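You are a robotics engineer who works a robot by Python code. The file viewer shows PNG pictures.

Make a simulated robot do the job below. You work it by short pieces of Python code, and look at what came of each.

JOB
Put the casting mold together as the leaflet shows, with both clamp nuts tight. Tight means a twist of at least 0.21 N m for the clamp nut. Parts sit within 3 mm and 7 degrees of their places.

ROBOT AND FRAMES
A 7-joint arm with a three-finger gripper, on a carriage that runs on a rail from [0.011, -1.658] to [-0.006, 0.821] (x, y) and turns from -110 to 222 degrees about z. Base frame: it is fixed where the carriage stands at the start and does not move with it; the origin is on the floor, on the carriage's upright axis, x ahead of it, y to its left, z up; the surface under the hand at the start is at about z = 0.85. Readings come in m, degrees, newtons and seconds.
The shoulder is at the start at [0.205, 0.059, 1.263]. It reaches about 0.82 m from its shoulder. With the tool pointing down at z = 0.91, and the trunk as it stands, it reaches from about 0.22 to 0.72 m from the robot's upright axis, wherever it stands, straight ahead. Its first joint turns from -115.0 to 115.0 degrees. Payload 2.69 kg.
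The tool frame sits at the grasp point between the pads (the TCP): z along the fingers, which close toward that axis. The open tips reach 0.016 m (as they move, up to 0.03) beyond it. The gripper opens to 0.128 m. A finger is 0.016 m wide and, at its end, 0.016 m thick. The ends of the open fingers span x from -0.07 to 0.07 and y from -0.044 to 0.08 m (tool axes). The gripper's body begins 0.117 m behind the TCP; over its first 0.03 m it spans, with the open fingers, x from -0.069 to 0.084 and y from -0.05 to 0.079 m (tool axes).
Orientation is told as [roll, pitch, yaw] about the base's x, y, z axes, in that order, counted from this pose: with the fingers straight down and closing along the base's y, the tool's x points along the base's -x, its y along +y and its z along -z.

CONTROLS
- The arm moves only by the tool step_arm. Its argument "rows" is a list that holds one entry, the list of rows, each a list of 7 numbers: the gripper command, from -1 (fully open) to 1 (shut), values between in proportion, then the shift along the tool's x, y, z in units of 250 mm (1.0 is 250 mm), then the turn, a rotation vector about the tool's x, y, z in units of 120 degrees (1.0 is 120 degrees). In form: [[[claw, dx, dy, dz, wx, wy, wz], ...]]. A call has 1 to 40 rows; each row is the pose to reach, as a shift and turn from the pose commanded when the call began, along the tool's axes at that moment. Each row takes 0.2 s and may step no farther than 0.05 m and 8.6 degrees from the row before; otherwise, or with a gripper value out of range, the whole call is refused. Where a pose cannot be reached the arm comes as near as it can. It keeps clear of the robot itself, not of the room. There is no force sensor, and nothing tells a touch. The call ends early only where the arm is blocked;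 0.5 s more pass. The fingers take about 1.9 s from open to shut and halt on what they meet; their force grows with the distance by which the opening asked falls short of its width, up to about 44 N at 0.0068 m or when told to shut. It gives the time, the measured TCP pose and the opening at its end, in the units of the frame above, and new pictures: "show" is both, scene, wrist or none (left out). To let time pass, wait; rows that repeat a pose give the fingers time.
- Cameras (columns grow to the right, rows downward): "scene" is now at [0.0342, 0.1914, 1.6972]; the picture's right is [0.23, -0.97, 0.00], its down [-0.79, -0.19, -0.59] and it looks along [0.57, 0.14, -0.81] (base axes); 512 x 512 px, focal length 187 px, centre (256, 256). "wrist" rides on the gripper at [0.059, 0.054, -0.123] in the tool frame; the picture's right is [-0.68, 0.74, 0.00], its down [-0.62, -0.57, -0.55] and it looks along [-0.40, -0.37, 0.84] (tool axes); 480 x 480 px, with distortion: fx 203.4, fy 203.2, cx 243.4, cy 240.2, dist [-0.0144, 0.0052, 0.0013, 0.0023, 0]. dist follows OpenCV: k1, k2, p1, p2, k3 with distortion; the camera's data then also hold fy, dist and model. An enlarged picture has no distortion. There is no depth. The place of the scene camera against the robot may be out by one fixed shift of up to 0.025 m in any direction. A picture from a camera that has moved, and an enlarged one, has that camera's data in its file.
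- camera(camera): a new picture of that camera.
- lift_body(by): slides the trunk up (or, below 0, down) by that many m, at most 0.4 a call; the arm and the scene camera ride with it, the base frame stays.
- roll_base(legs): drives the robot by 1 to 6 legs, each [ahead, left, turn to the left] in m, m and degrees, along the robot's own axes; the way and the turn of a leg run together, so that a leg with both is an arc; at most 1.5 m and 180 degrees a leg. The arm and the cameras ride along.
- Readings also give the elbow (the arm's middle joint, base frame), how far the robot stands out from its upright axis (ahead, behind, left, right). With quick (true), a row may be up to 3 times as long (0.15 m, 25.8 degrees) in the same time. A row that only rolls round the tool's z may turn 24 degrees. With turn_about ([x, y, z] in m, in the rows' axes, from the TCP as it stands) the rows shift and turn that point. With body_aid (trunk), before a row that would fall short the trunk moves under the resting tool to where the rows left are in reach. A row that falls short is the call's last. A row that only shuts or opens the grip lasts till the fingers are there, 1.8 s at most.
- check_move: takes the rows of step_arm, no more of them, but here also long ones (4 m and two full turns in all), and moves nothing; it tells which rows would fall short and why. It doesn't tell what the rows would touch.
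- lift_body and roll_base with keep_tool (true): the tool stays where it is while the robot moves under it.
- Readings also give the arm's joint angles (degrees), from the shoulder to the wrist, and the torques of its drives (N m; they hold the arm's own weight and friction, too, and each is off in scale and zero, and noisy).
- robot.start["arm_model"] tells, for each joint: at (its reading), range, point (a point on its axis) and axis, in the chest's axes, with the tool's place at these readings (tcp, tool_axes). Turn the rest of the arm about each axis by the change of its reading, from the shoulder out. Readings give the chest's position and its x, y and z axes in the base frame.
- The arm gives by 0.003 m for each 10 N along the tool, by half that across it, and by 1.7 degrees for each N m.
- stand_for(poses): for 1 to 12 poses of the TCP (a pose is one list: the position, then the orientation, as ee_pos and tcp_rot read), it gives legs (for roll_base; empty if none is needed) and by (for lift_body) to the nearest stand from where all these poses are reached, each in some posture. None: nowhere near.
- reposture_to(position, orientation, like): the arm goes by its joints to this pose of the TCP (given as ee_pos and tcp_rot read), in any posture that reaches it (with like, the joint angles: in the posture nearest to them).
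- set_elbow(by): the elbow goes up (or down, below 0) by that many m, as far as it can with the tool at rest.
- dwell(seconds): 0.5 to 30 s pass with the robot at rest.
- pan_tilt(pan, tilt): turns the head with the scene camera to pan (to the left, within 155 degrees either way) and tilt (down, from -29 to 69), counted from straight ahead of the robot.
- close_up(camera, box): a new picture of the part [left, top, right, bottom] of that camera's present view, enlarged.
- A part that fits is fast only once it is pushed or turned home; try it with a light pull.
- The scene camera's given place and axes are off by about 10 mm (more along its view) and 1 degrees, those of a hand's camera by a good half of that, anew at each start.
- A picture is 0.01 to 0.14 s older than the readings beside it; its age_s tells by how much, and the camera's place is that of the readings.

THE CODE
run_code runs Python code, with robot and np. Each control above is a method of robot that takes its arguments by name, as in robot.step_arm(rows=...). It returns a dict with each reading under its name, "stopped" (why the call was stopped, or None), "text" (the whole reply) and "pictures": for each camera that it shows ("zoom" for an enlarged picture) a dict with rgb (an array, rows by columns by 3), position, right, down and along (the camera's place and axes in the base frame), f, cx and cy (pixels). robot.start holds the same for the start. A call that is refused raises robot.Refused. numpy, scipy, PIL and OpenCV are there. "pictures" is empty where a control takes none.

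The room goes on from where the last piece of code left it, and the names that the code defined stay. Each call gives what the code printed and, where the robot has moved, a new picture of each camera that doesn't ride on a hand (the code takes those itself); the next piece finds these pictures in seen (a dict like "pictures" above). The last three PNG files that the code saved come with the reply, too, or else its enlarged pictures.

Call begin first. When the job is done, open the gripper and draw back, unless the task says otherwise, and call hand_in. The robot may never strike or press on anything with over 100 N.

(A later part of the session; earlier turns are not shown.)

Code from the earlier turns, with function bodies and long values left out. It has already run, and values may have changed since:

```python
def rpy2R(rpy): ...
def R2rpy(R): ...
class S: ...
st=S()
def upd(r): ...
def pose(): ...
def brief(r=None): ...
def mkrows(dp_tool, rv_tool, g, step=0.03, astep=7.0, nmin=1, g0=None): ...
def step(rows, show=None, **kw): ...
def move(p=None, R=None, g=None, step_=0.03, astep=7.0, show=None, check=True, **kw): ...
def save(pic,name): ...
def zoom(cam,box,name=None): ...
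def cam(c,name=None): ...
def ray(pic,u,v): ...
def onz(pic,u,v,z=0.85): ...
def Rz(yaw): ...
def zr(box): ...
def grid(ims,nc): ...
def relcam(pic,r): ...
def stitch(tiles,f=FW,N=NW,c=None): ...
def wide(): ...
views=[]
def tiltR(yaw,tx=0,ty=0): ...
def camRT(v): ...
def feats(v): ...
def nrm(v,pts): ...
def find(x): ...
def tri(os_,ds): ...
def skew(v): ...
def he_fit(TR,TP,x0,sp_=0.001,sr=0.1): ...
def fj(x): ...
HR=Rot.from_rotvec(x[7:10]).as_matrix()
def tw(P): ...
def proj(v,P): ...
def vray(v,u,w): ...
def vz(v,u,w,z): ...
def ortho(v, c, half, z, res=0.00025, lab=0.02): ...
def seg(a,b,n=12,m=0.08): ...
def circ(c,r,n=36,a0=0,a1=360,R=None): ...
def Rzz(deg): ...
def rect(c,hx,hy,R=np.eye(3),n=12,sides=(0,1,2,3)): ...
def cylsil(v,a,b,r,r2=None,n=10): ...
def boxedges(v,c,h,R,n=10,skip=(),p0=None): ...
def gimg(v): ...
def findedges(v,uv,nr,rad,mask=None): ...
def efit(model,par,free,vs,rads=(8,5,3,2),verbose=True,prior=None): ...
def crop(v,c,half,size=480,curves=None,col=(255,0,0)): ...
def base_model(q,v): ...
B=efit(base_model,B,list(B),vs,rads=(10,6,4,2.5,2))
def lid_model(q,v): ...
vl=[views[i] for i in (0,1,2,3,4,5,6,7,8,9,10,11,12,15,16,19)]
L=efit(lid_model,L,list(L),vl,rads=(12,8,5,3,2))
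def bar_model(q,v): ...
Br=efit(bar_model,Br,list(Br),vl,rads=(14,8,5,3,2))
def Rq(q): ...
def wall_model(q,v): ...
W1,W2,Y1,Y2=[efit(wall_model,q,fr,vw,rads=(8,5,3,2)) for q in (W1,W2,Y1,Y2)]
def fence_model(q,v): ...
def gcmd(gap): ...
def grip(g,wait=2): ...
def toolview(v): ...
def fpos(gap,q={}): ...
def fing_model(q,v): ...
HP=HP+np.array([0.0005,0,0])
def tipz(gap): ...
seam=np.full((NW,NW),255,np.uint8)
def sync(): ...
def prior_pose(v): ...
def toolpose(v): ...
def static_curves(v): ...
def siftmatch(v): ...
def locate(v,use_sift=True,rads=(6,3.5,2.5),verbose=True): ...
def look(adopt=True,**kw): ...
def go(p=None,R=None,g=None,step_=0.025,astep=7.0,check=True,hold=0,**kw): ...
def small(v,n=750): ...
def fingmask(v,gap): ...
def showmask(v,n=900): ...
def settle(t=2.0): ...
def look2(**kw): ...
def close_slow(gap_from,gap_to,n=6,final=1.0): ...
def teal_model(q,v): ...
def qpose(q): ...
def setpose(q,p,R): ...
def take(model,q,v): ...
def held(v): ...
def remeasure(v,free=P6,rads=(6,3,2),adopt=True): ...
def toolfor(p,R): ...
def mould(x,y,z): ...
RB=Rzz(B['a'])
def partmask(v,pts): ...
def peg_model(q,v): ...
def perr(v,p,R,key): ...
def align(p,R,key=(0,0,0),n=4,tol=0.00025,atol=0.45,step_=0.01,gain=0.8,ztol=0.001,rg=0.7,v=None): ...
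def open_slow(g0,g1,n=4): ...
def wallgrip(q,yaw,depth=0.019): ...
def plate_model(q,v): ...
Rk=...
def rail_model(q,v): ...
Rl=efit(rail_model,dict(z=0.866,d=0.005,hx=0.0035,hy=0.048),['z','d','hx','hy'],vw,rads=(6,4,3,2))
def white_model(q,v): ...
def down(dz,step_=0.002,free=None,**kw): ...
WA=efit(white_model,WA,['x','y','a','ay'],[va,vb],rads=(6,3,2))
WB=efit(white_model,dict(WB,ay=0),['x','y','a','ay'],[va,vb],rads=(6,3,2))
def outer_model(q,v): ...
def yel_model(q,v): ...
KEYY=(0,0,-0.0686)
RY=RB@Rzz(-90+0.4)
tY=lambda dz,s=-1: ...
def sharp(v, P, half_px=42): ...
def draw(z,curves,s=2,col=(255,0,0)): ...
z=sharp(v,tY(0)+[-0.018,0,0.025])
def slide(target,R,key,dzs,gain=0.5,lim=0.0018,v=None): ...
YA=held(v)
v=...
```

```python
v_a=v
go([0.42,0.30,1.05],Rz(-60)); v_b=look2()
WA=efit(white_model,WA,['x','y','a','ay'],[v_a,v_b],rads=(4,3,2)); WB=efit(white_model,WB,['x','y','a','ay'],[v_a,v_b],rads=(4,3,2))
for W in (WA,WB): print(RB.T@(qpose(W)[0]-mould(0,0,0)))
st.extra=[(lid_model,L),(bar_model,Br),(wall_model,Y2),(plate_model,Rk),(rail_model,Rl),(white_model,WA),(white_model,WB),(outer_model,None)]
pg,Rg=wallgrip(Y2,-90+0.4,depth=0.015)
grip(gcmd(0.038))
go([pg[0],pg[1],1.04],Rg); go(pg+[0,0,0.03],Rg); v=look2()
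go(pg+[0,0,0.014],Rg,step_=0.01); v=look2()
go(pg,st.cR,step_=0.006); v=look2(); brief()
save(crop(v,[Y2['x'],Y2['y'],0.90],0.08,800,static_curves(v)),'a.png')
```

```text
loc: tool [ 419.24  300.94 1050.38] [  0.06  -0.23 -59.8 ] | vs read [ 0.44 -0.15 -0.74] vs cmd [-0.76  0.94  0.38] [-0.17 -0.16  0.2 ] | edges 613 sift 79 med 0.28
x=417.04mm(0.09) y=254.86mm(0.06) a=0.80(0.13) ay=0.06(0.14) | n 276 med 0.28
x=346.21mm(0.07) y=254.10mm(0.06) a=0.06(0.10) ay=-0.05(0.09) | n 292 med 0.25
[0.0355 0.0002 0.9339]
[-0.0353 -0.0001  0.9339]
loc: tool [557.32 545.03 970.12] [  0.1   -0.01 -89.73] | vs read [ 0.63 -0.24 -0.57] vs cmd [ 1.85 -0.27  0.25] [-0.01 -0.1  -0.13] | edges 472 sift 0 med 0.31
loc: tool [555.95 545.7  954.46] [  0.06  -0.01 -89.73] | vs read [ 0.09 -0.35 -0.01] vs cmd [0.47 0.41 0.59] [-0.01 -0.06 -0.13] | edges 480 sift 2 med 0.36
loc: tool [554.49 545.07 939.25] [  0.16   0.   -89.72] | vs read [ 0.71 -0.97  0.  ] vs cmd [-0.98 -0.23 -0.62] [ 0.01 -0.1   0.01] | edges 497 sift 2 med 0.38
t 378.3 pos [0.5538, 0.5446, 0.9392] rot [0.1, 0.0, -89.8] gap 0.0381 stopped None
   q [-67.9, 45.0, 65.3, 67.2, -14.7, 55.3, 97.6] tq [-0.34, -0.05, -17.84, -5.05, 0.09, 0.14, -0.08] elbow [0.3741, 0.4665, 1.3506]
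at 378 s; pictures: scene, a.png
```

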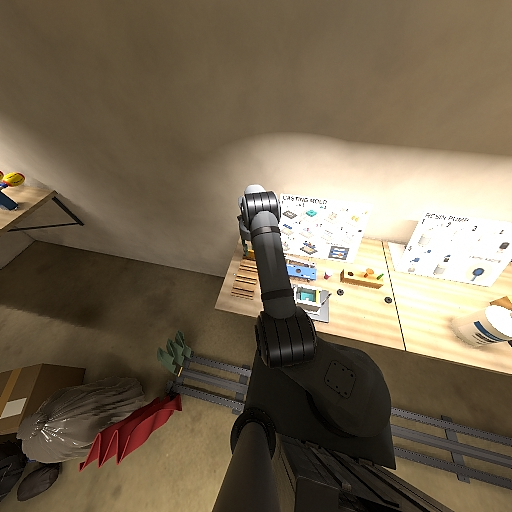

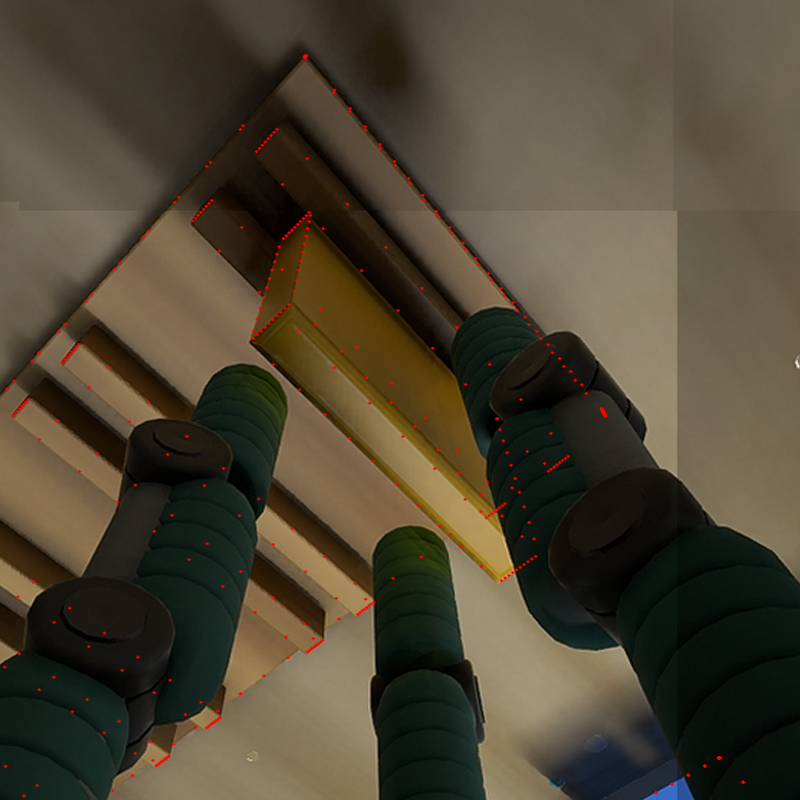

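```python
go(st.cp+[0.0006,0,0]); 
st.extra=[e for e in st.extra if e[1] is not Y2]
close_slow(0.038,0.013,6)
v=look2(); q=efit(wall_model,dict(Y2,h=0.0675,z=0.9250),['x','y','a'],[v],rads=(8,4,3,2)); take(yel_model,q,v)
go(st.cp+[0,0,0.025],step_=0.005); go([st.cp[0],st.cp[1],1.085])
v=look2(); z=sharp(v,qpose(held(v))[0]-[0,0,0.025],48)
q=efit(yel_model,held(v),['x','y','a','ay','ax'],[v,z],rads=(5,3,2)); take(yel_model,q,v); brief()
save(draw(z,yel_model(q,z)),'a.png')
```

```text
gap 0.0182 -> 0.0182
loc: tool [555.58 543.96 938.97] [  0.15   0.05 -89.76] | vs read [-0.14 -0.77 -0.31] vs cmd [ 0.48 -1.1  -0.28] [ 0.05  0.02 -0.04] | edges 351 sift 1 med 0.38
x=559.92mm(0.26) y=545.11mm(0.07) a=-0.02(0.50) | n 46 med 0.26
in hand [ 1.11  4.31 13.98] [-0.05  0.15 89.74]
loc: tool [ 556.25  544.4  1085.  ] [  0.14   0.02 -89.71] | vs read [ 0.08 -0.66 -0.18] vs cmd [ 0.67  0.44 -0.  ] [-0.03  0.01  0.05] | edges 457 sift 25 med 0.3
x=560.56mm(0.06) y=545.57mm(0.02) a=0.02(0.11) ay=0.21(0.06) ax=-0.17(0.03) | n 270 med 0.12
in hand [ 1.14  4.27 13.98] [-0.19  0.35 89.73]
t 389.0 pos [0.5564, 0.5446, 1.085] rot [0.1, 0.0, -89.7] gap 0.0179 stopped None
   q [-62.4, 38.4, 47.6, 67.0, -21.7, 77.0, 91.8] tq [0.31, -0.22, -17.08, -5.95, 0.12, 0.09, -0.13] elbow [0.3496, 0.4502, 1.4312]
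at 389 s; pictures: scene, a.png
```

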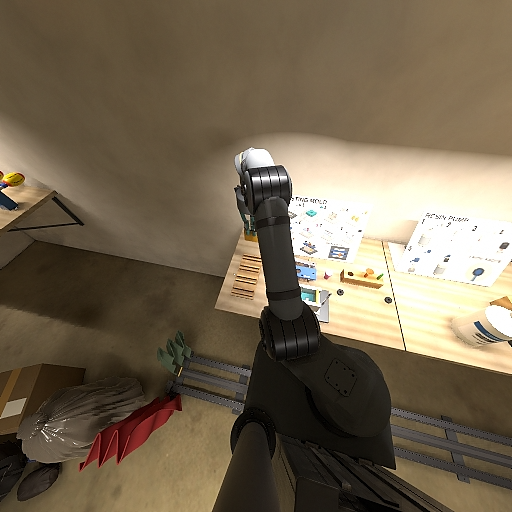

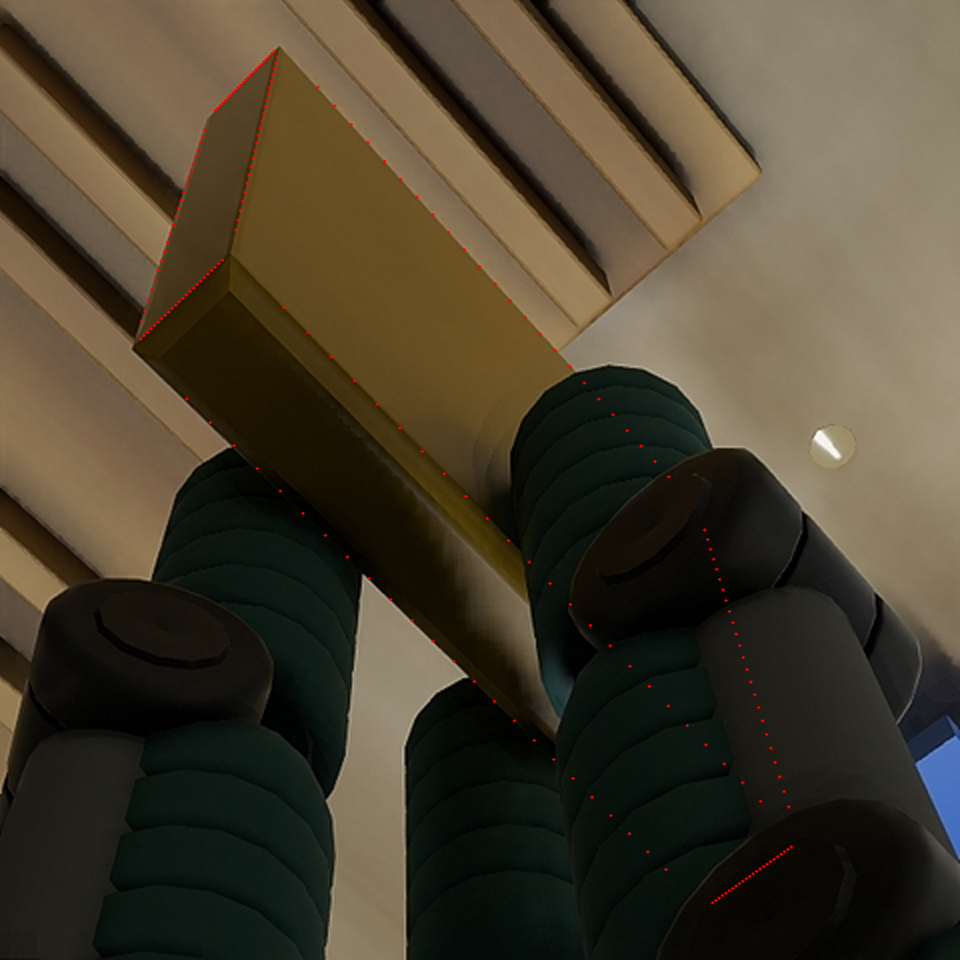

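```python
RY=RB@Rzz(-90+0.3)
tY=lambda dz: mould(0.0001,0.0335+0.0000,0.9330+dz)
p,R=toolfor(tY(0.09),RY); print(p,R2rpy(R))
go([p[0],p[1],1.085],R); brief(); v=look2()
go(*toolfor(tY(0.082),RY),step_=0.01)
v=align(tY(0.0735),RY,key=KEYY,n=4,tol=0.0004,gain=0.6); brief()
z=sharp(v,tY(0)+[0.018,0,0.025])
save(draw(z,yel_model(held(v),z)+white_model(WA,z)),'a.png')
```

```text
[0.3802 0.2923 1.0369] [   0.3515    0.1873 -179.0899]
t 392.1 pos [0.3797, 0.2937, 1.0847] rot [0.3, -0.2, -178.9] gap 0.0179 stopped None
   q [-83.9, 98.3, 21.0, 118.3, -13.0, 47.3, 152.3] tq [0.27, 0.49, -10.87, -4.47, 0.19, 0.05, -0.18] elbow [0.2063, 0.3398, 1.5181]
loc: tool [ 380.03  292.7  1084.71] [   0.3     0.04 -178.98] | vs read [-0.51 -0.41  0.09] vs cmd [-0.15  0.4  -0.29] [0.05 0.15 0.11] | edges 915 sift 1 med 0.29
  part err mm [ 1.22 -0.16  8.91] deg [0.   0.21 0.09] | vs read [ 0.  -0.1  0.2]
  part err mm [ 1.15 -0.26  0.44] deg [0.01 0.19 0.1 ] | vs read [-0.2  0.5  0.5]
  part err mm [ 0.19 -0.51  0.29] deg [0.02 0.19 0.1 ] | vs read [-0.3  0.5  0.2]
  part err mm [-1.    0.24 -0.78] deg [0.   0.18 0.1 ] | vs read [ 0.5  0.3 -0.5]
  part err mm [-0.75 -0.72  0.04] deg [0.01 0.18 0.1 ] | vs read [ 0.6 -0.2  0.3]
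t 407.8 pos [0.3796, 0.2914, 1.0197] rot [0.2, 0.1, -179.0] gap 0.0179 stopped None
   q [-88.2, 102.7, 32.2, 119.1, -9.1, 33.2, 156.2] tq [0.17, 0.01, -12.54, -3.96, 0.13, 0.14, -0.09] elbow [0.2417, 0.3297, 1.4861]
at 408 s; pictures: scene, a.png
```

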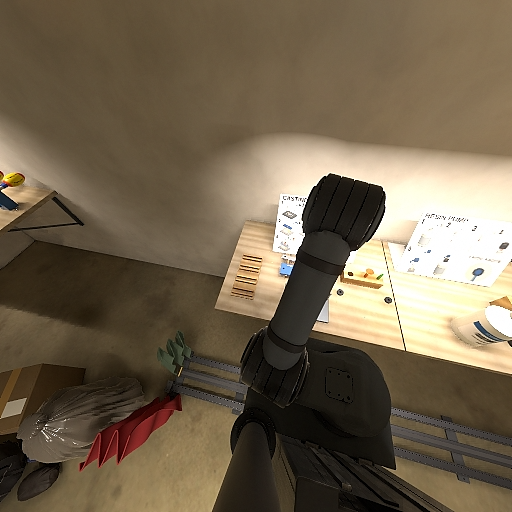

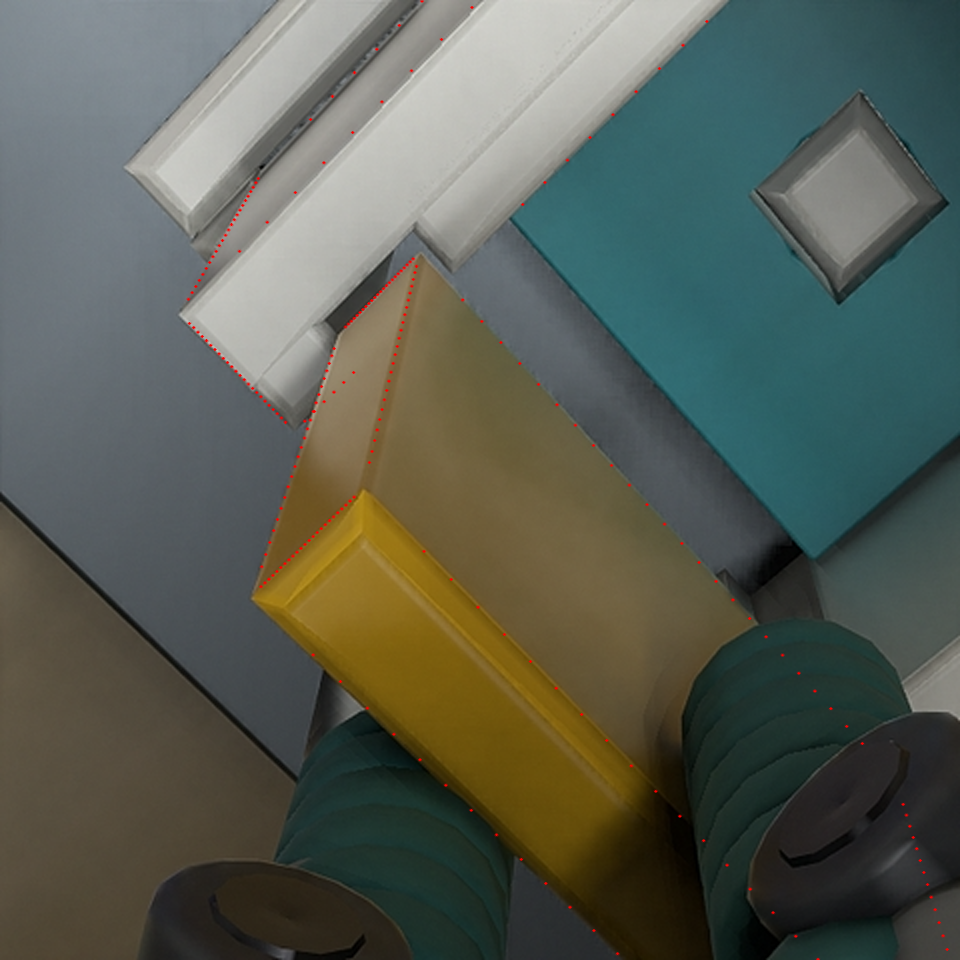

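```python
st.cp=st.cp+np.array([0.0007,0.0005,0])   # the mean of the last looks, not the last one alone
go(st.cp+[0,0.0001,-0.001],hold=2)
v=down(0.0015); v=down(0.004)
if (v['tp']-st.cp)[2]<0.0015:
    v=slide(tY(0),RY,(0,0,-0.034),[0.005,0.008,0.012,0.014,0.010,0.008,0.006],v=v,gain=0.35)
print(perr(v,tY(0),RY,KEYY))
save(crop(v,tY(0),0.06,800,yel_model(held(v),v)),'a.png')
```

```text
down: tool vs cmd [ 0.31 -0.09 -0.31] part(mould frame) [   0.58   33.27 1003.73] tq [-0.15, -0.34, -12.5, -3.87, 0.09, 0.13, -0.1] gap 0.0179
  down: tool vs cmd [ 0.44 -0.06 -0.24] part(mould frame) [  0.71  33.31 999.8 ] tq [-0.05, -0.41, -12.57, -3.88, 0.1, 0.2, -0.08] gap 0.0179
  down: tool vs cmd [-0.18 -0.14 -0.01] part(mould frame) [ -0.09  33.28 995.03] tq [-0.1, -0.04, -12.75, -3.44, 0.04, 0.13, -0.12] gap 0.0179
  down: tool vs cmd [-0.14 -0.22  0.53] part(mould frame) [  0.05  33.28 987.58] tq [-0.28, -0.09, -12.67, -3.24, 0.08, 0.2, -0.14] gap 0.0179
  down: tool vs cmd [-0.88 -0.41 -0.66] part(mould frame) [ -0.61  33.2  974.37] tq [-0.01, -0.71, -12.92, -3.3, 0.07, 0.13, -0.05] gap 0.0179
  down: tool vs cmd [-0.1   0.46 -0.28] part(mould frame) [  0.45  34.13 960.77] tq [-0.12, 0.05, -13.18, -2.85, 0.14, 0.08, -0.04] gap 0.0179
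  down: tool vs cmd [-0.31 -0.16  0.  ] part(mould frame) [  0.16  33.28 951.04] tq [-0.39, -0.21, -13.08, -2.94, 0.08, 0.19, -0.12] gap 0.0179
  down: tool vs cmd [-0.05  0.58 -0.3 ] part(mould frame) [  0.43  34.1  942.74] tq [-0.36, -0.08, -13.32, -2.94, 0.07, 0.13, -0.11] gap 0.0179
  down: tool vs cmd [-0.34  0.32 -0.24] part(mould frame) [  0.08  33.65 936.8 ] tq [-0.14, -0.27, -13.48, -3.11, 0.05, 0.13, -0.08] gap 0.0179
(array([-0.0002,  0.0002,  0.0038]), array([0.0167, 0.1473, 0.0887]))
at 440 s; pictures: scene, a.png
```

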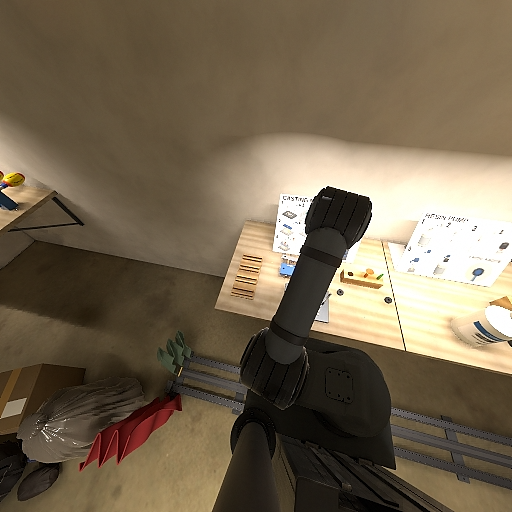

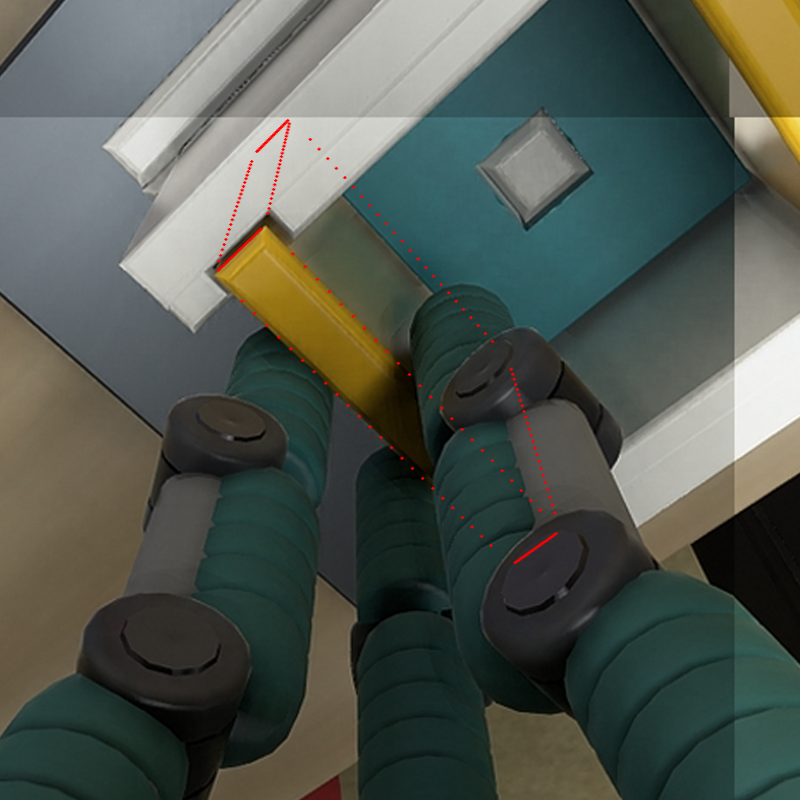

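```python
v=down(0.0035)
for i in range(3):
    if (v['tp']-st.cp)[2]<0.0010: v=down(0.001)
YB=held(v); print(YB['z'])
if YB['z']<0.9342:
    go(st.cp+[0,0,0.001]); settle(1); open_slow(0.013,0.025,3)
    go(st.cp+[0,0,0.025],step_=0.004); go([st.cp[0],st.cp[1],1.04],step_=0.015)
    grip(gcmd(0.1))
    st.extra=[(lid_model,L),(bar_model,Br),(plate_model,Rk),(rail_model,Rl),(white_model,WA),(white_model,WB),(outer_model,None)]
    go([0.40,0.23,1.05],Rz(-110)); va=look2()
    save(crop(va,mould(0,0,0.92),0.08,800,yel_model(YA,va)+yel_model(YB,va)),'a.png')
```

```text
down: tool vs cmd [-0.37  0.35  0.06] part(mould frame) [  0.05  33.67 933.6 ] tq [-0.26, -0.22, -13.49, -2.48, 0.12, 0.09, -0.12] gap 0.0179
  down: tool vs cmd [-0.5   0.35  0.5 ] part(mould frame) [ -0.06  33.67 933.05] tq [-0.14, -0.17, -12.77, -2.93, 0.03, 0.06, -0.13] gap 0.0179
  down: tool vs cmd [-0.49  0.33  1.41] part(mould frame) [ -0.05  33.65 932.95] tq [-0.22, -0.28, -11.61, -2.11, 0.08, 0.04, -0.09] gap 0.0179
0.932950521809575
gap 0.0251
loc: tool [ 399.46  231.08 1049.96] [   0.11    0.15 -110.21] | vs read [-0.49 -0.   -0.48] vs cmd [-0.54  1.08 -0.04] [ 0.1  -0.16 -0.21] | edges 688 sift 0 med 0.39
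at 460 s; pictures: scene, a.png
```

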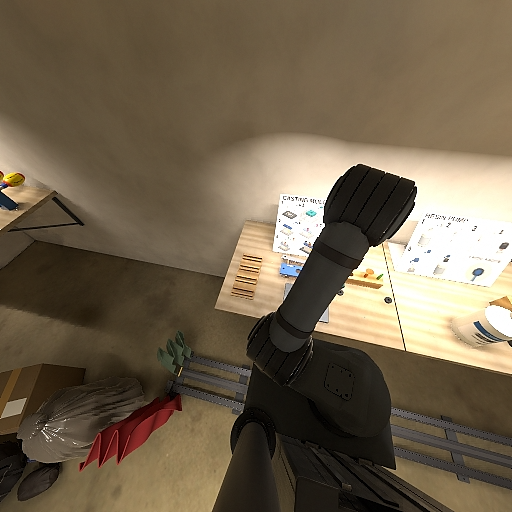

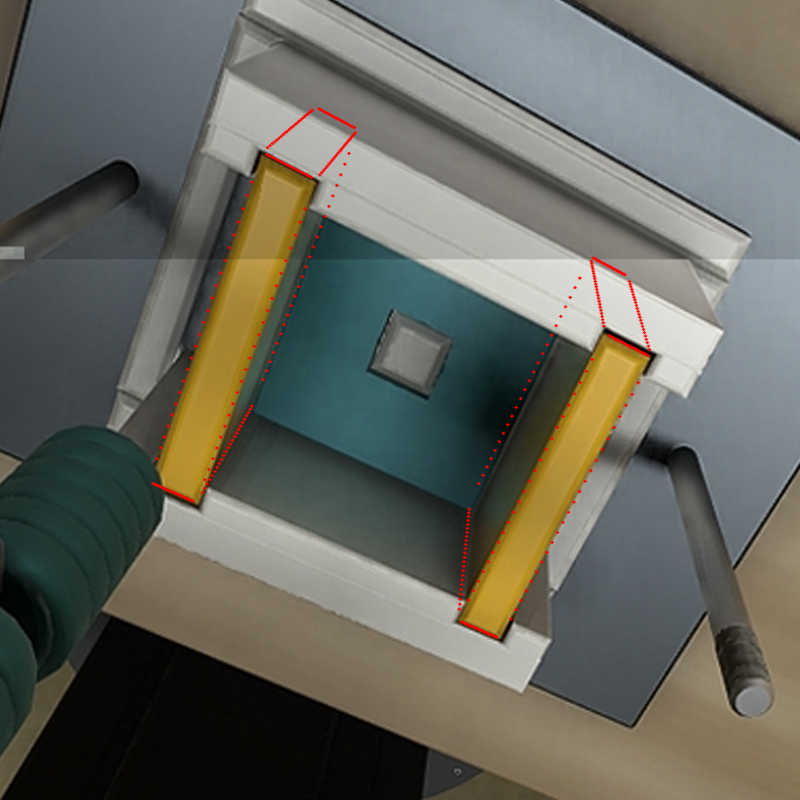

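```python
L=efit(lid_model,dict(L,t=0.008),['t'],vl,rads=(3,2))
Br=efit(bar_model,dict(Br,t=0.008),['t'],vl,rads=(3,2))
def rails2_model(q,v):
    R=Rzz(q['a']); return sum([rect(np.array([q['x'],q['y'],q['z']])+R@[0,s*q['d'],0],q['hx'],q['hy'],R,14) for s in(1,-1)],[])
R2=efit(rails2_model,dict(x=0.552,y=0.3045,z=0.8745,a=0.3,d=0.052,hx=0.068,hy=0.0037),['x','y','z','d','hx','hy'],vl,rads=(6,4,2))
im=grid([crop(x_,[0.55,0.304,0.87],0.10,600,lid_model(L,x_)+bar_model(Br,x_)+rails2_model(R2,x_)) for x_ in (views[0],views[3])],2)
st.extra=[(lid_model,L),(bar_model,Br),(plate_model,Rk),(rail_model,Rl),(white_model,WA),(white_model,WB),(outer_model,None),(rails2_model,R2)]
Rg=Rz(-90+L['a']); pg=np.array([L['x'],L['y'],0.8753+0.0267])-Rg[:,1]*0.0126
grip(gcmd(0.092))
go([pg[0],pg[1],1.05],Rg); go(pg+[0,0,0.03],Rg); v=look2()
go(pg+[0,0,0.014],Rg,step_=0.01); v=look2(); brief()
save(im,'a.png'); save(small(v,1000),'b.png')
```

```text
t=7.90mm(0.19) | n 2549 med 0.09
t=8.72mm(0.14) | n 1693 med 0.25
x=553.44mm(0.05) y=305.42mm(0.05) z=874.24mm(0.12) d=53.96mm(0.05) hx=67.04mm(0.04) hy=3.64mm(0.05) | n 1144 med 0.26
loc: tool [506.82 304.25 932.2 ] [  0.06   0.22 -89.85] | vs read [ 0.07 -0.77 -0.09] vs cmd [-1.75 -0.9   0.2 ] [ 0.22 -0.05 -0.17] | edges 673 sift 4 med 0.38
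loc: tool [509.27 304.94 915.66] [  0.2   -0.26 -89.36] | vs read [ 0.2   0.44 -0.34] vs cmd [ 0.69 -0.2  -0.34] [-0.26 -0.2   0.32] | edges 661 sift 1 med 0.38
t 469.2 pos [0.5092, 0.304, 0.9158] rot [0.1, -0.3, -89.3] gap 0.0916 stopped None
   q [-73.1, 81.6, 58.5, 92.1, -9.3, 34.0, 72.4] tq [0.11, -0.37, -15.98, -3.58, 0.07, 0.09, -0.1] elbow [0.3635, 0.3303, 1.3833]
at 469 s; pictures: scene, a.png, b.png
```

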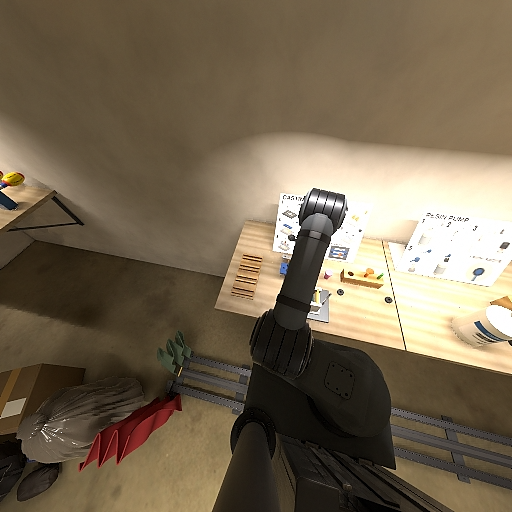

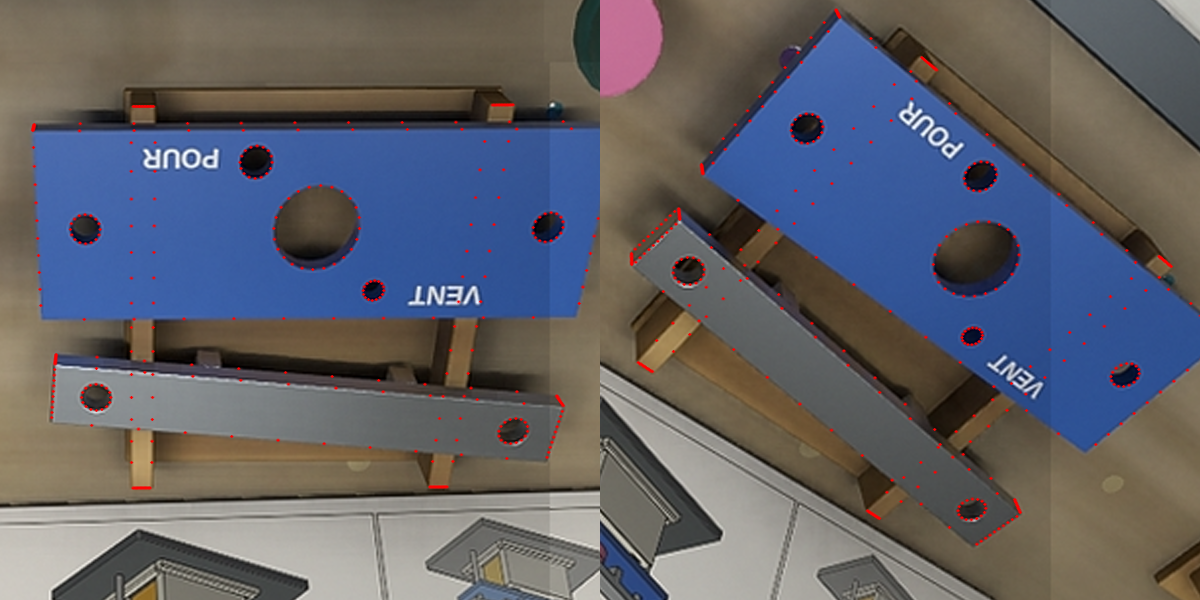

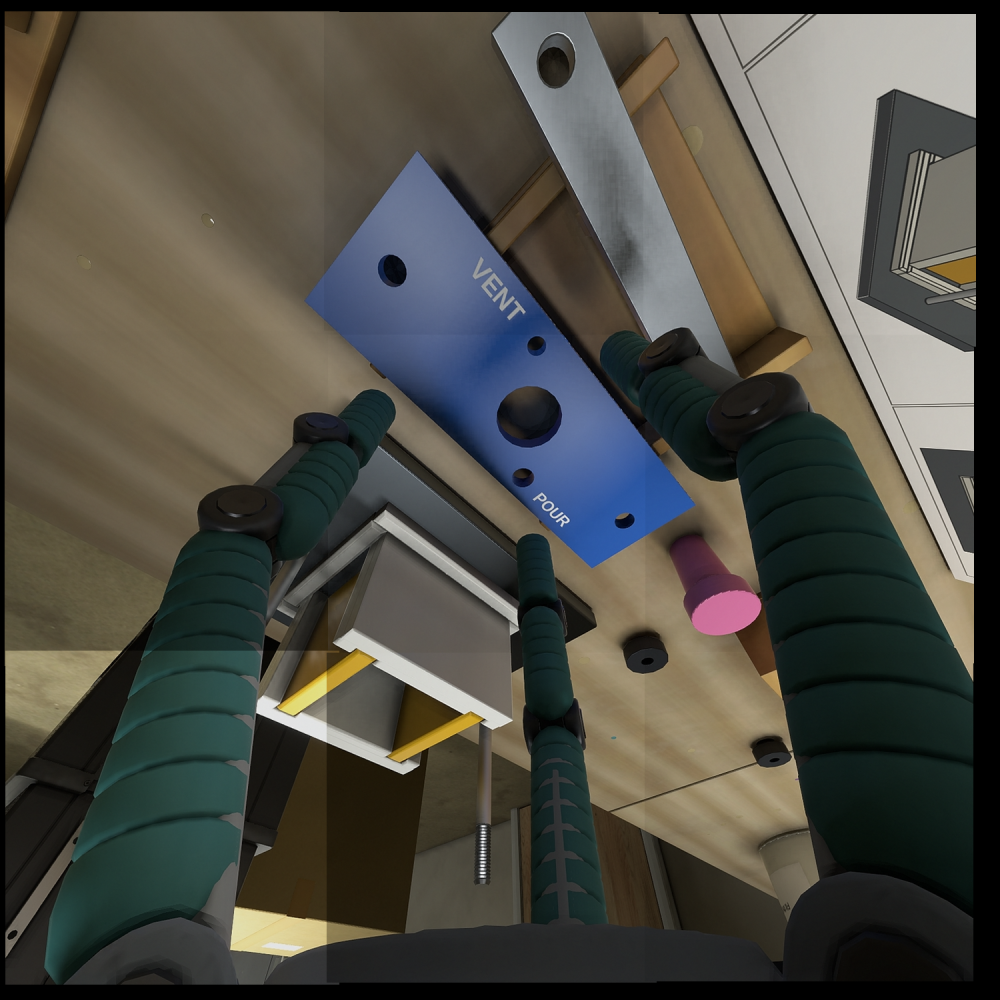

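```python
go(pg+[0,0,0.004],st.cR,step_=0.005); v=look2()
go(pg,st.cR,step_=0.002); v=look2()
st.extra=[e for e in st.extra if e[1] is not L]
close_slow(0.092,0.079,5)
def lid_model(q,v):
    R=Rq(q); c=np.array([q['x'],q['y'],q['z']])
    cs=boxedges(v,c-R@[0,0,q['t']/2],[q['hx'],q['hy'],q['t']/2],R,n=20)
    cs+=[circ(c+R@[0,s*q['ry'],0],q['rh'],24,R=R) for s in(1,-1)]+[circ(c,q['rc'],32,R=R),circ(c+R@[q['px'],q['py'],0],q['pr'],20,R=R),circ(c+R@[q['vx'],q['vy'],0],q['vr'],20,R=R)]
    return cs
v=look2(); q=efit(lid_model,dict(L,ax=0,ay=0),['x','y','a'],[v],rads=(8,4,3,2)); take(lid_model,q,v)
go(st.cp+[0,0,0.02],step_=0.004); v=look2(); q=remeasure(v); brief()
save(crop(v,qpose(q)[0],0.12,900,lid_model(q,v)),'a.png')
```

```text
loc: tool [508.92 304.92 906.13] [  0.21  -0.24 -89.37] | vs read [ 0.21 -0.52  0.47] vs cmd [ 0.34 -0.23  0.13] [ 0.02 -0.01 -0.01] | edges 606 sift 1 med 0.4
loc: tool [508.66 305.   902.15] [  0.19  -0.26 -89.37] | vs read [-0.3  -0.04 -0.1 ] vs cmd [ 0.09 -0.14  0.15] [-0.02  0.02  0.  ] | edges 574 sift 0 med 0.4
gap 0.0849 -> 0.0849
loc: tool [508.73 305.01 902.42] [  0.21  -0.26 -89.37] | vs read [-0.35 -0.03 -0.17] vs cmd [0.06 0.01 0.26] [-0.   -0.02 -0.01] | edges 399 sift 1 med 0.4
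x=521.40mm(0.05) y=305.45mm(0.05) a=0.73(0.04) | n 205 med 0.39
in hand [ 0.39 12.61 19.76] [ 0.26  0.21 90.1 ]
loc: tool [508.84 305.52 922.01] [  0.18  -0.24 -89.37] | vs read [-0.02  0.1  -0.28] vs cmd [ 0.11  0.51 -0.4 ] [ 0.02  0.03 -0.  ] | edges 459 sift 6 med 0.46
x=521.43mm(0.06) y=305.94mm(0.05) z=902.01mm(0.10) ax=-0.02(0.11) ay=0.07(0.31) a=0.68(0.04) | n 209 med 0.31
in hand [ 0.37 12.53 20.04] [ 0.21  0.25 90.06]
t 483.3 pos [0.5087, 0.305, 0.9221] rot [0.1, -0.3, -89.3] gap 0.0849 stopped None
   q [-73.0, 81.3, 57.3, 92.8, -9.4, 34.5, 72.3] tq [0.21, -0.03, -16.3, -4.01, 0.11, 0.18, -0.08] elbow [0.3606, 0.3293, 1.3869]
at 483 s; pictures: scene, a.png
```

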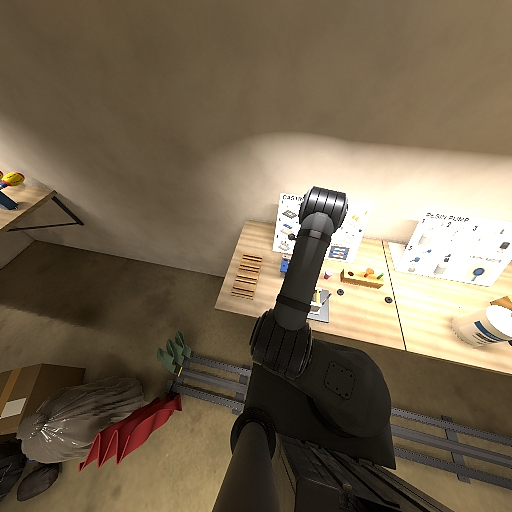

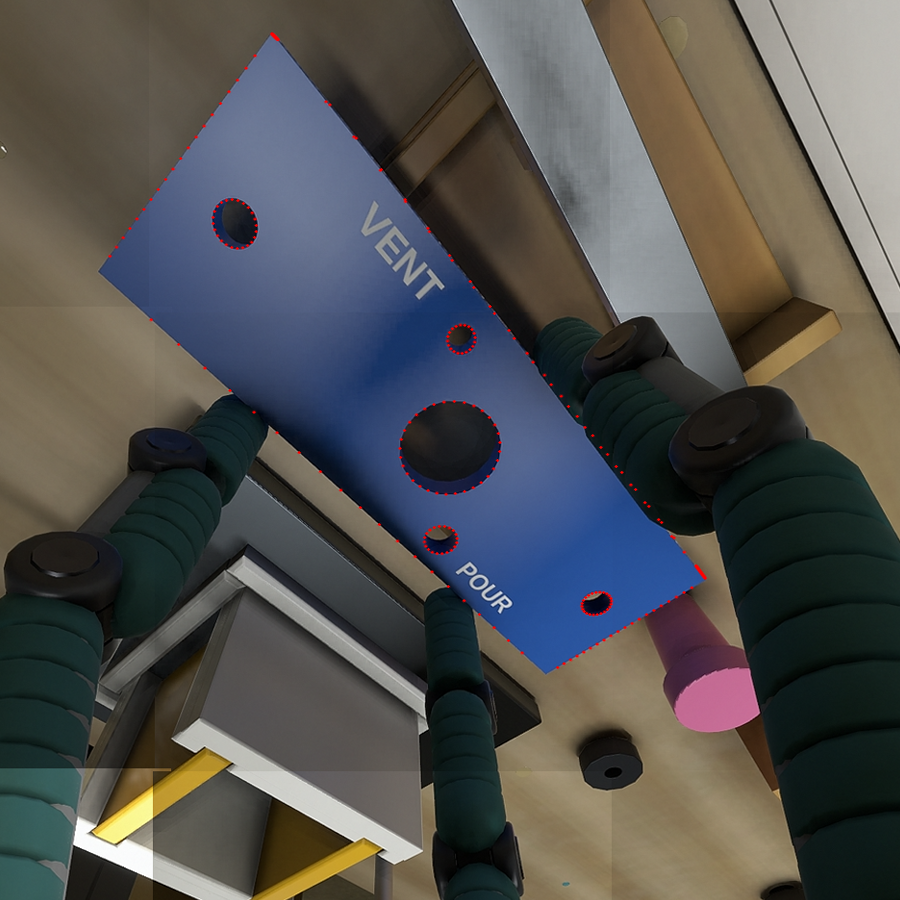

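```python
st.hull=None
def look(adopt=True,**kw):
    v=wide(); v['gap']=st.r['finger_gap']; m0=fingmask(v,v['gap'])&seam; v['mask']=m0
    if st.hull is not None:
        tv=dict(v,R=HR,p=HP); v['mask']=m0&partmask(tv,st.hp+st.hull@st.hR.T)
    locate(v,**kw); v['lmask']=v['mask']; v['mask']=m0
    if adopt: st.cp=v['tp'].copy(); st.cR=v['tR'].copy()
    st.v=v; return v
def boxhull(hx,hy,z0,z1): return np.array([[a*hx,b*hy,z] for a in(1,-1) for b in(1,-1) for z in(z0,z1)])
st.hull=boxhull(0.0312,0.0882,0.001,-0.009)
p,R=toolfor(mould(0,0,1.015),RB); print(p,R2rpy(R))
go([st.cp[0],st.cp[1],p[2]],step_=0.015); go(p,R,step_=0.015); v=look2(); q=remeasure(v); brief()
go(*toolfor(mould(0,0,1.004),RB),step_=0.005)
v=align(mould(0,0,0.9965),RB,key=(0,0,-0.008),n=3,tol=0.0004,gain=0.6,atol=np.array([0.5,0.6,0.3]))
ims=[]
for s in(1,-1):
    z=sharp(v,mould(0,s*0.072,0.99)); ims.append(draw(z,lid_model(held(v),z)+base_model(B,z),s=1.5 if False else 1))
save(np.hstack(ims),'a.png'); save(small(v,900),'b.png')
```

```text
[0.3689 0.2541 1.035 ] [  0.2549  -0.2119 -89.7157]
loc: tool [ 369.69  253.9  1035.69] [ -0.12  -0.33 -89.76] | vs read [0.49 0.15 0.03] vs cmd [ 0.79 -0.2   0.7 ] [-0.12  0.37 -0.04] | edges 218 sift 0 med 0.4
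x=382.18mm(0.05) y=254.21mm(0.05) z=1015.63mm(0.10) ax=-0.07(0.10) ay=0.41(0.27) a=0.29(0.04) | n 209 med 0.24
in hand [ 0.37 12.53 20.03] [ 0.25  0.3  90.05]
t 489.7 pos [0.3696, 0.2541, 1.0348] rot [0.0, -0.3, -89.8] gap 0.0849 stopped None
   q [-83.0, 105.0, 28.3, 121.5, -9.7, 35.1, 59.1] tq [-0.11, -0.59, -11.98, -4.07, 0.08, 0.14, -0.05] elbow [0.2331, 0.3092, 1.4987]
  part err mm [-0.22  0.48  8.05] deg [ 0.03 -0.04 -0.06] | vs read [-0.1  0.4  0.1]
  part err mm [ 0.52  0.68 -0.6 ] deg [ 0.04 -0.07 -0.06] | vs read [ 0.7 -0.3 -0.4]
  part err mm [-0.28 -0.46 -0.85] deg [ 0.03 -0.09 -0.06] | vs read [ 0.1 -0.4  0.1]
  part err mm [-0.48  0.54  0.9 ] deg [ 0.01 -0.1  -0.06] | vs read [ 0.4 -0.3  0. ]
at 500 s; pictures: scene, a.png, b.png
```

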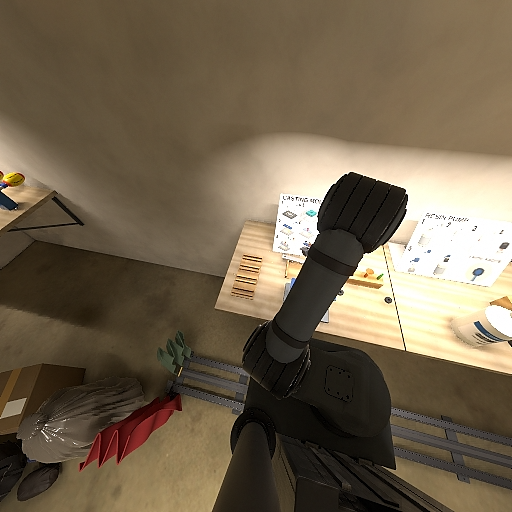

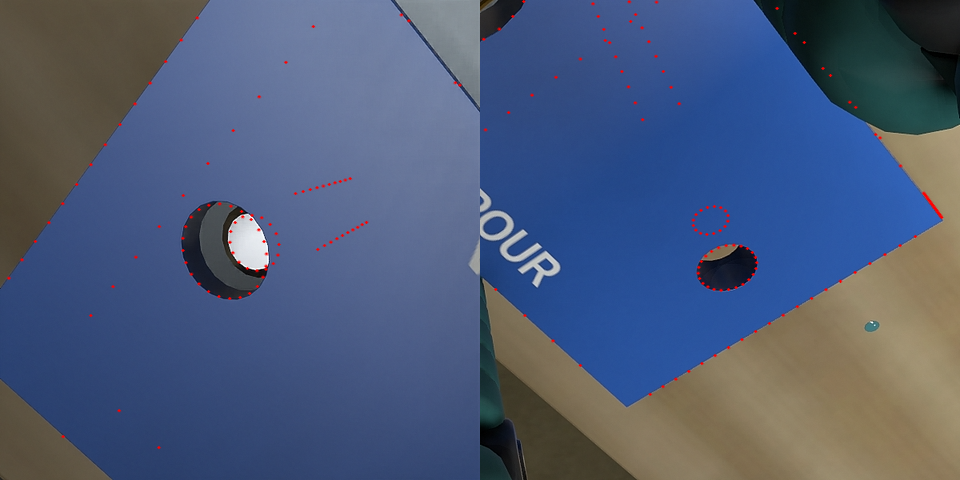

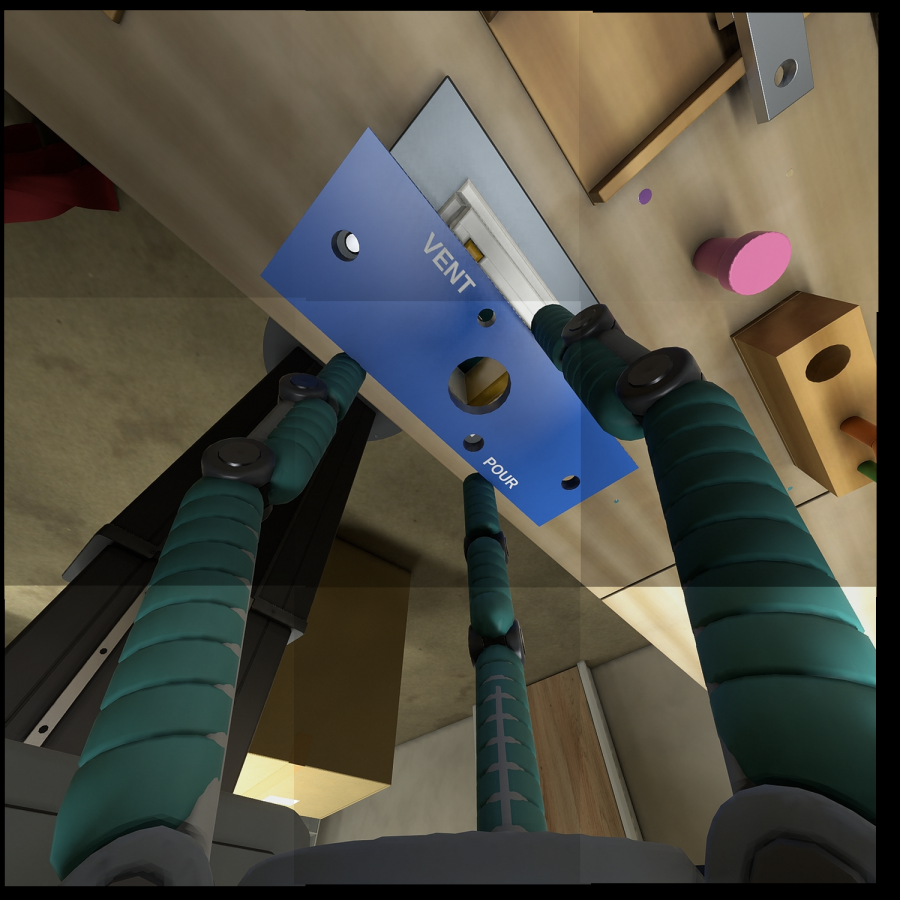

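```python
go(st.cp+[0.0003,-0.0003,-0.003],hold=2)
v=down(0.004)
if (v['tp']-st.cp)[2]<0.0015:
    v=down(0.004)
q=remeasure(v,adopt=False); print('slip',((qpose(q)[0]-qpose(held(v))[0])*1e3).round(2))
ims=[]
for s in(1,-1):
    z=sharp(v,mould(0,s*0.072,0.985)); ims.append(draw(z,lid_model(held(v),z)+base_model(B,z),s=1))
save(np.hstack(ims),'a.png')
```

```text
down: tool vs cmd [ 0.81 -0.24 -0.03] part(mould frame) [  0.62   0.02 990.37] tq [-0.28, -0.33, -12.48, -3.3, 0.11, 0.09, -0.16] gap 0.0849
  down: tool vs cmd [ 0.52 -0.37 -0.1 ] part(mould frame) [  0.33  -0.12 986.3 ] tq [-0.2, 0.13, -12.7, -3.21, 0.12, 0.11, -0.12] gap 0.0849
x=381.85mm(0.05) y=254.34mm(0.05) z=986.28mm(0.10) ax=0.05(0.10) ay=-0.10(0.28) a=0.24(0.04) | n 210 med 0.25
slip [ 0.    0.   -0.02]
at 507 s; pictures: scene, a.png
```

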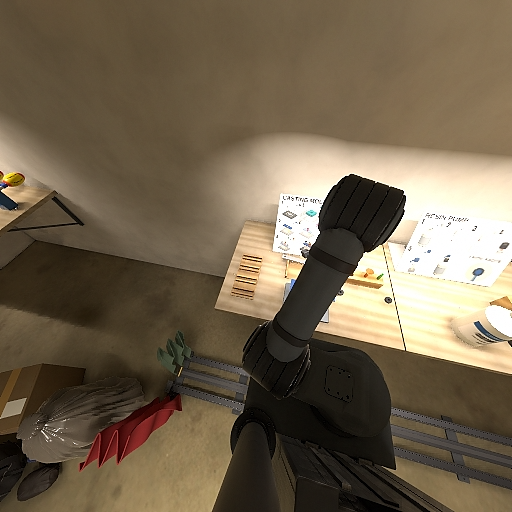

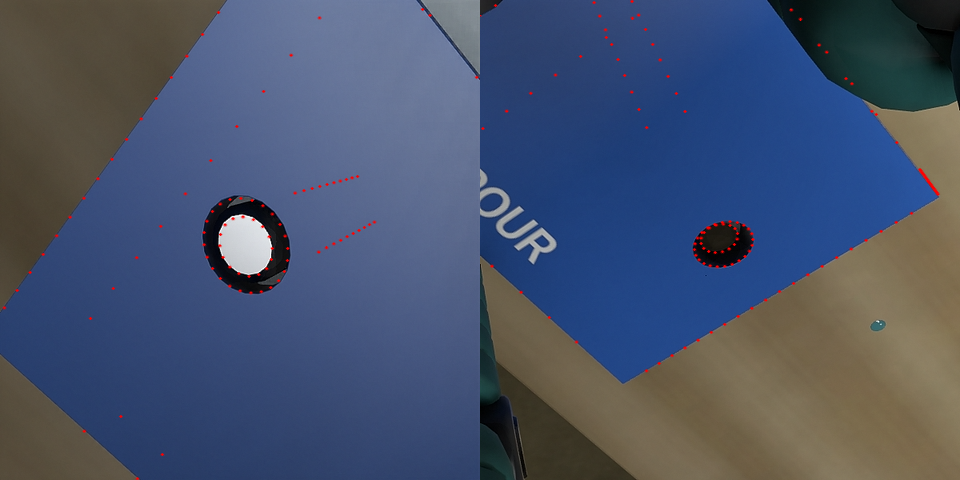

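```python
v=slide(mould(0,0,0.9424),RB,(0,0,0),[0.008,0.010,0.010,0.008,0.005],v=v,gain=0.35)
for i in range(5):
    if (v['tp']-st.cp)[2]<0.0010: v=down(0.0012)
q=remeasure(v,adopt=False); print('slip',((qpose(q)[0]-qpose(held(v))[0])*1e3).round(2))
save(small(v,800),'a.png')
```

```text
down: tool vs cmd [ 0.6  -0.64 -0.86] part(mould frame) [  0.31  -0.33 977.56] tq [-0.25, -0.85, -12.53, -3.17, 0.11, 0.11, -0.06] gap 0.0849
  down: tool vs cmd [ 1.02 -0.71 -0.69] part(mould frame) [  0.59  -0.3  967.7 ] tq [-0.23, -0.28, -12.47, -3.19, 0.1, 0.06, -0.07] gap 0.0849
  down: tool vs cmd [ 0.45 -1.18 -0.29] part(mould frame) [ -0.18  -0.65 958.1 ] tq [-0.18, -0.08, -12.99, -3.11, 0.09, 0.1, -0.06] gap 0.0849
  down: tool vs cmd [0.23 0.07 0.01] part(mould frame) [ -0.35   0.82 950.39] tq [-0.16, -0.13, -12.8, -3.04, 0.07, 0.09, -0.08] gap 0.0849
  down: tool vs cmd [ 1.47 -0.52 -0.31] part(mould frame) [  1.    -0.07 945.06] tq [-0.17, -0.28, -13.16, -2.73, 0.14, 0.11, -0.13] gap 0.0849
  down: tool vs cmd [ 0.88 -0.82 -0.03] part(mould frame) [  0.42  -0.35 944.16] tq [-0.09, 0.05, -12.86, -2.84, 0.1, 0.09, -0.11] gap 0.0849
  down: tool vs cmd [ 0.97 -0.67  0.03] part(mould frame) [  0.51  -0.22 943.01] tq [-0.09, -0.36, -13.07, -3.08, 0.07, 0.16, -0.09] gap 0.0849
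  down: tool vs cmd [ 0.9  -0.88  1.02] part(mould frame) [  0.43  -0.46 942.8 ] tq [0.25, -0.2, -12.07, -2.3, 0.1, 0.09, -0.14] gap 0.0849
x=381.94mm(0.06) y=254.00mm(0.05) z=942.72mm(0.10) ax=-0.07(0.10) ay=0.02(0.29) a=0.24(0.04) | n 203 med 0.28
slip [-0.01  0.   -0.08]
at 532 s; pictures: scene, a.png
```

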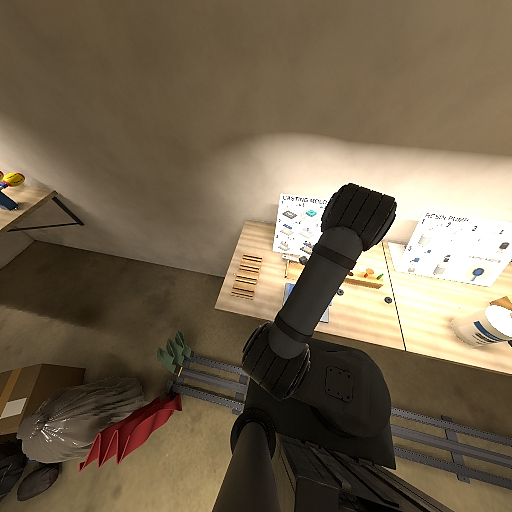

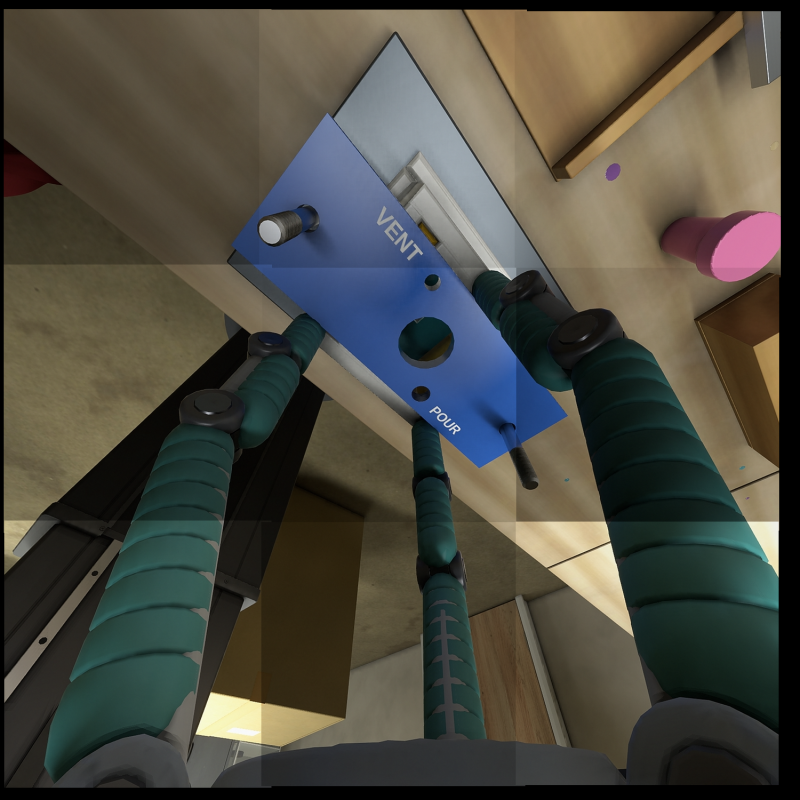

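```python
LM=q
go(st.cp+[0,0,0.001]); settle(1); open_slow(0.079,0.094,5); st.hull=None
go(st.cp+[0,0,0.02],step_=0.005); go([st.cp[0],st.cp[1],1.05],step_=0.015)
st.extra=[(bar_model,Br),(plate_model,Rk),(rail_model,Rl),(outer_model,None),(rails2_model,R2),(lid_model,LM)]
go([0.47,0.19,1.05],Rz(20)); va=look2()
LM=efit(lid_model,LM,['x','y','a','z'],[va],rads=(4,3,2)); print(RB.T@(qpose(LM)[0]-mould(0,0,0)))
def nearside(v,c,R=np.eye(3)):
    d=R.T@(v['p']-c); return np.degrees(np.arctan2(d[1],d[0]))
def core_model(q,v):
    R=Rq(q); c=np.array([q['x'],q['y'],q['z']]); P=lambda h:c-R@[0,0,h]; a=nearside(v,c,R)
    cs=[circ(c,q['r'],36,R=R),circ(P(q['hh']),q['r'],16,a-70,a+70,R=R),circ(P(q['h']),q['r2'],16,a-70,a+70,R=R)]
    cs+=cylsil(v,c,P(q['hh']),q['r'],n=6)
    f=0.45; cs+=cylsil(v,P(q['hh']+f*(q['h']-q['hh'])),P(q['h']),q['r1']+(q['r2']-q['r1'])*f,q['r2'],n=10)
    return cs
C=dict(x=0.5225,y=0.170,z=0.910,a=0,r=0.016,hh=0.012,h=0.0596,r1=0.013,r2=0.0105)
vc=[views[i] for i in (0,1,3,4,5,6,7,8,10,11,12,16,17,19)]+[va]
save(grid([crop(x_,[0.5225,0.17,0.885],0.05,360,core_model(C,x_)) for x_ in vc[:7]+[va]],4),'a.png')
```

```text
gap 0.0939
loc: tool [ 470.64  188.42 1050.28] [ 0.07 -0.   19.94] | vs read [-0.24  0.33  0.15] vs cmd [ 0.64 -1.58  0.28] [ 0.06  0.02 -0.06] | edges 405 sift 172 med 0.25
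x=382.02mm(0.05) y=253.92mm(0.05) a=0.16(0.08) z=942.92mm(0.14) | n 176 med 0.43
[ 0.0005 -0.0005  0.9429]
at 544 s; pictures: scene, a.png
```

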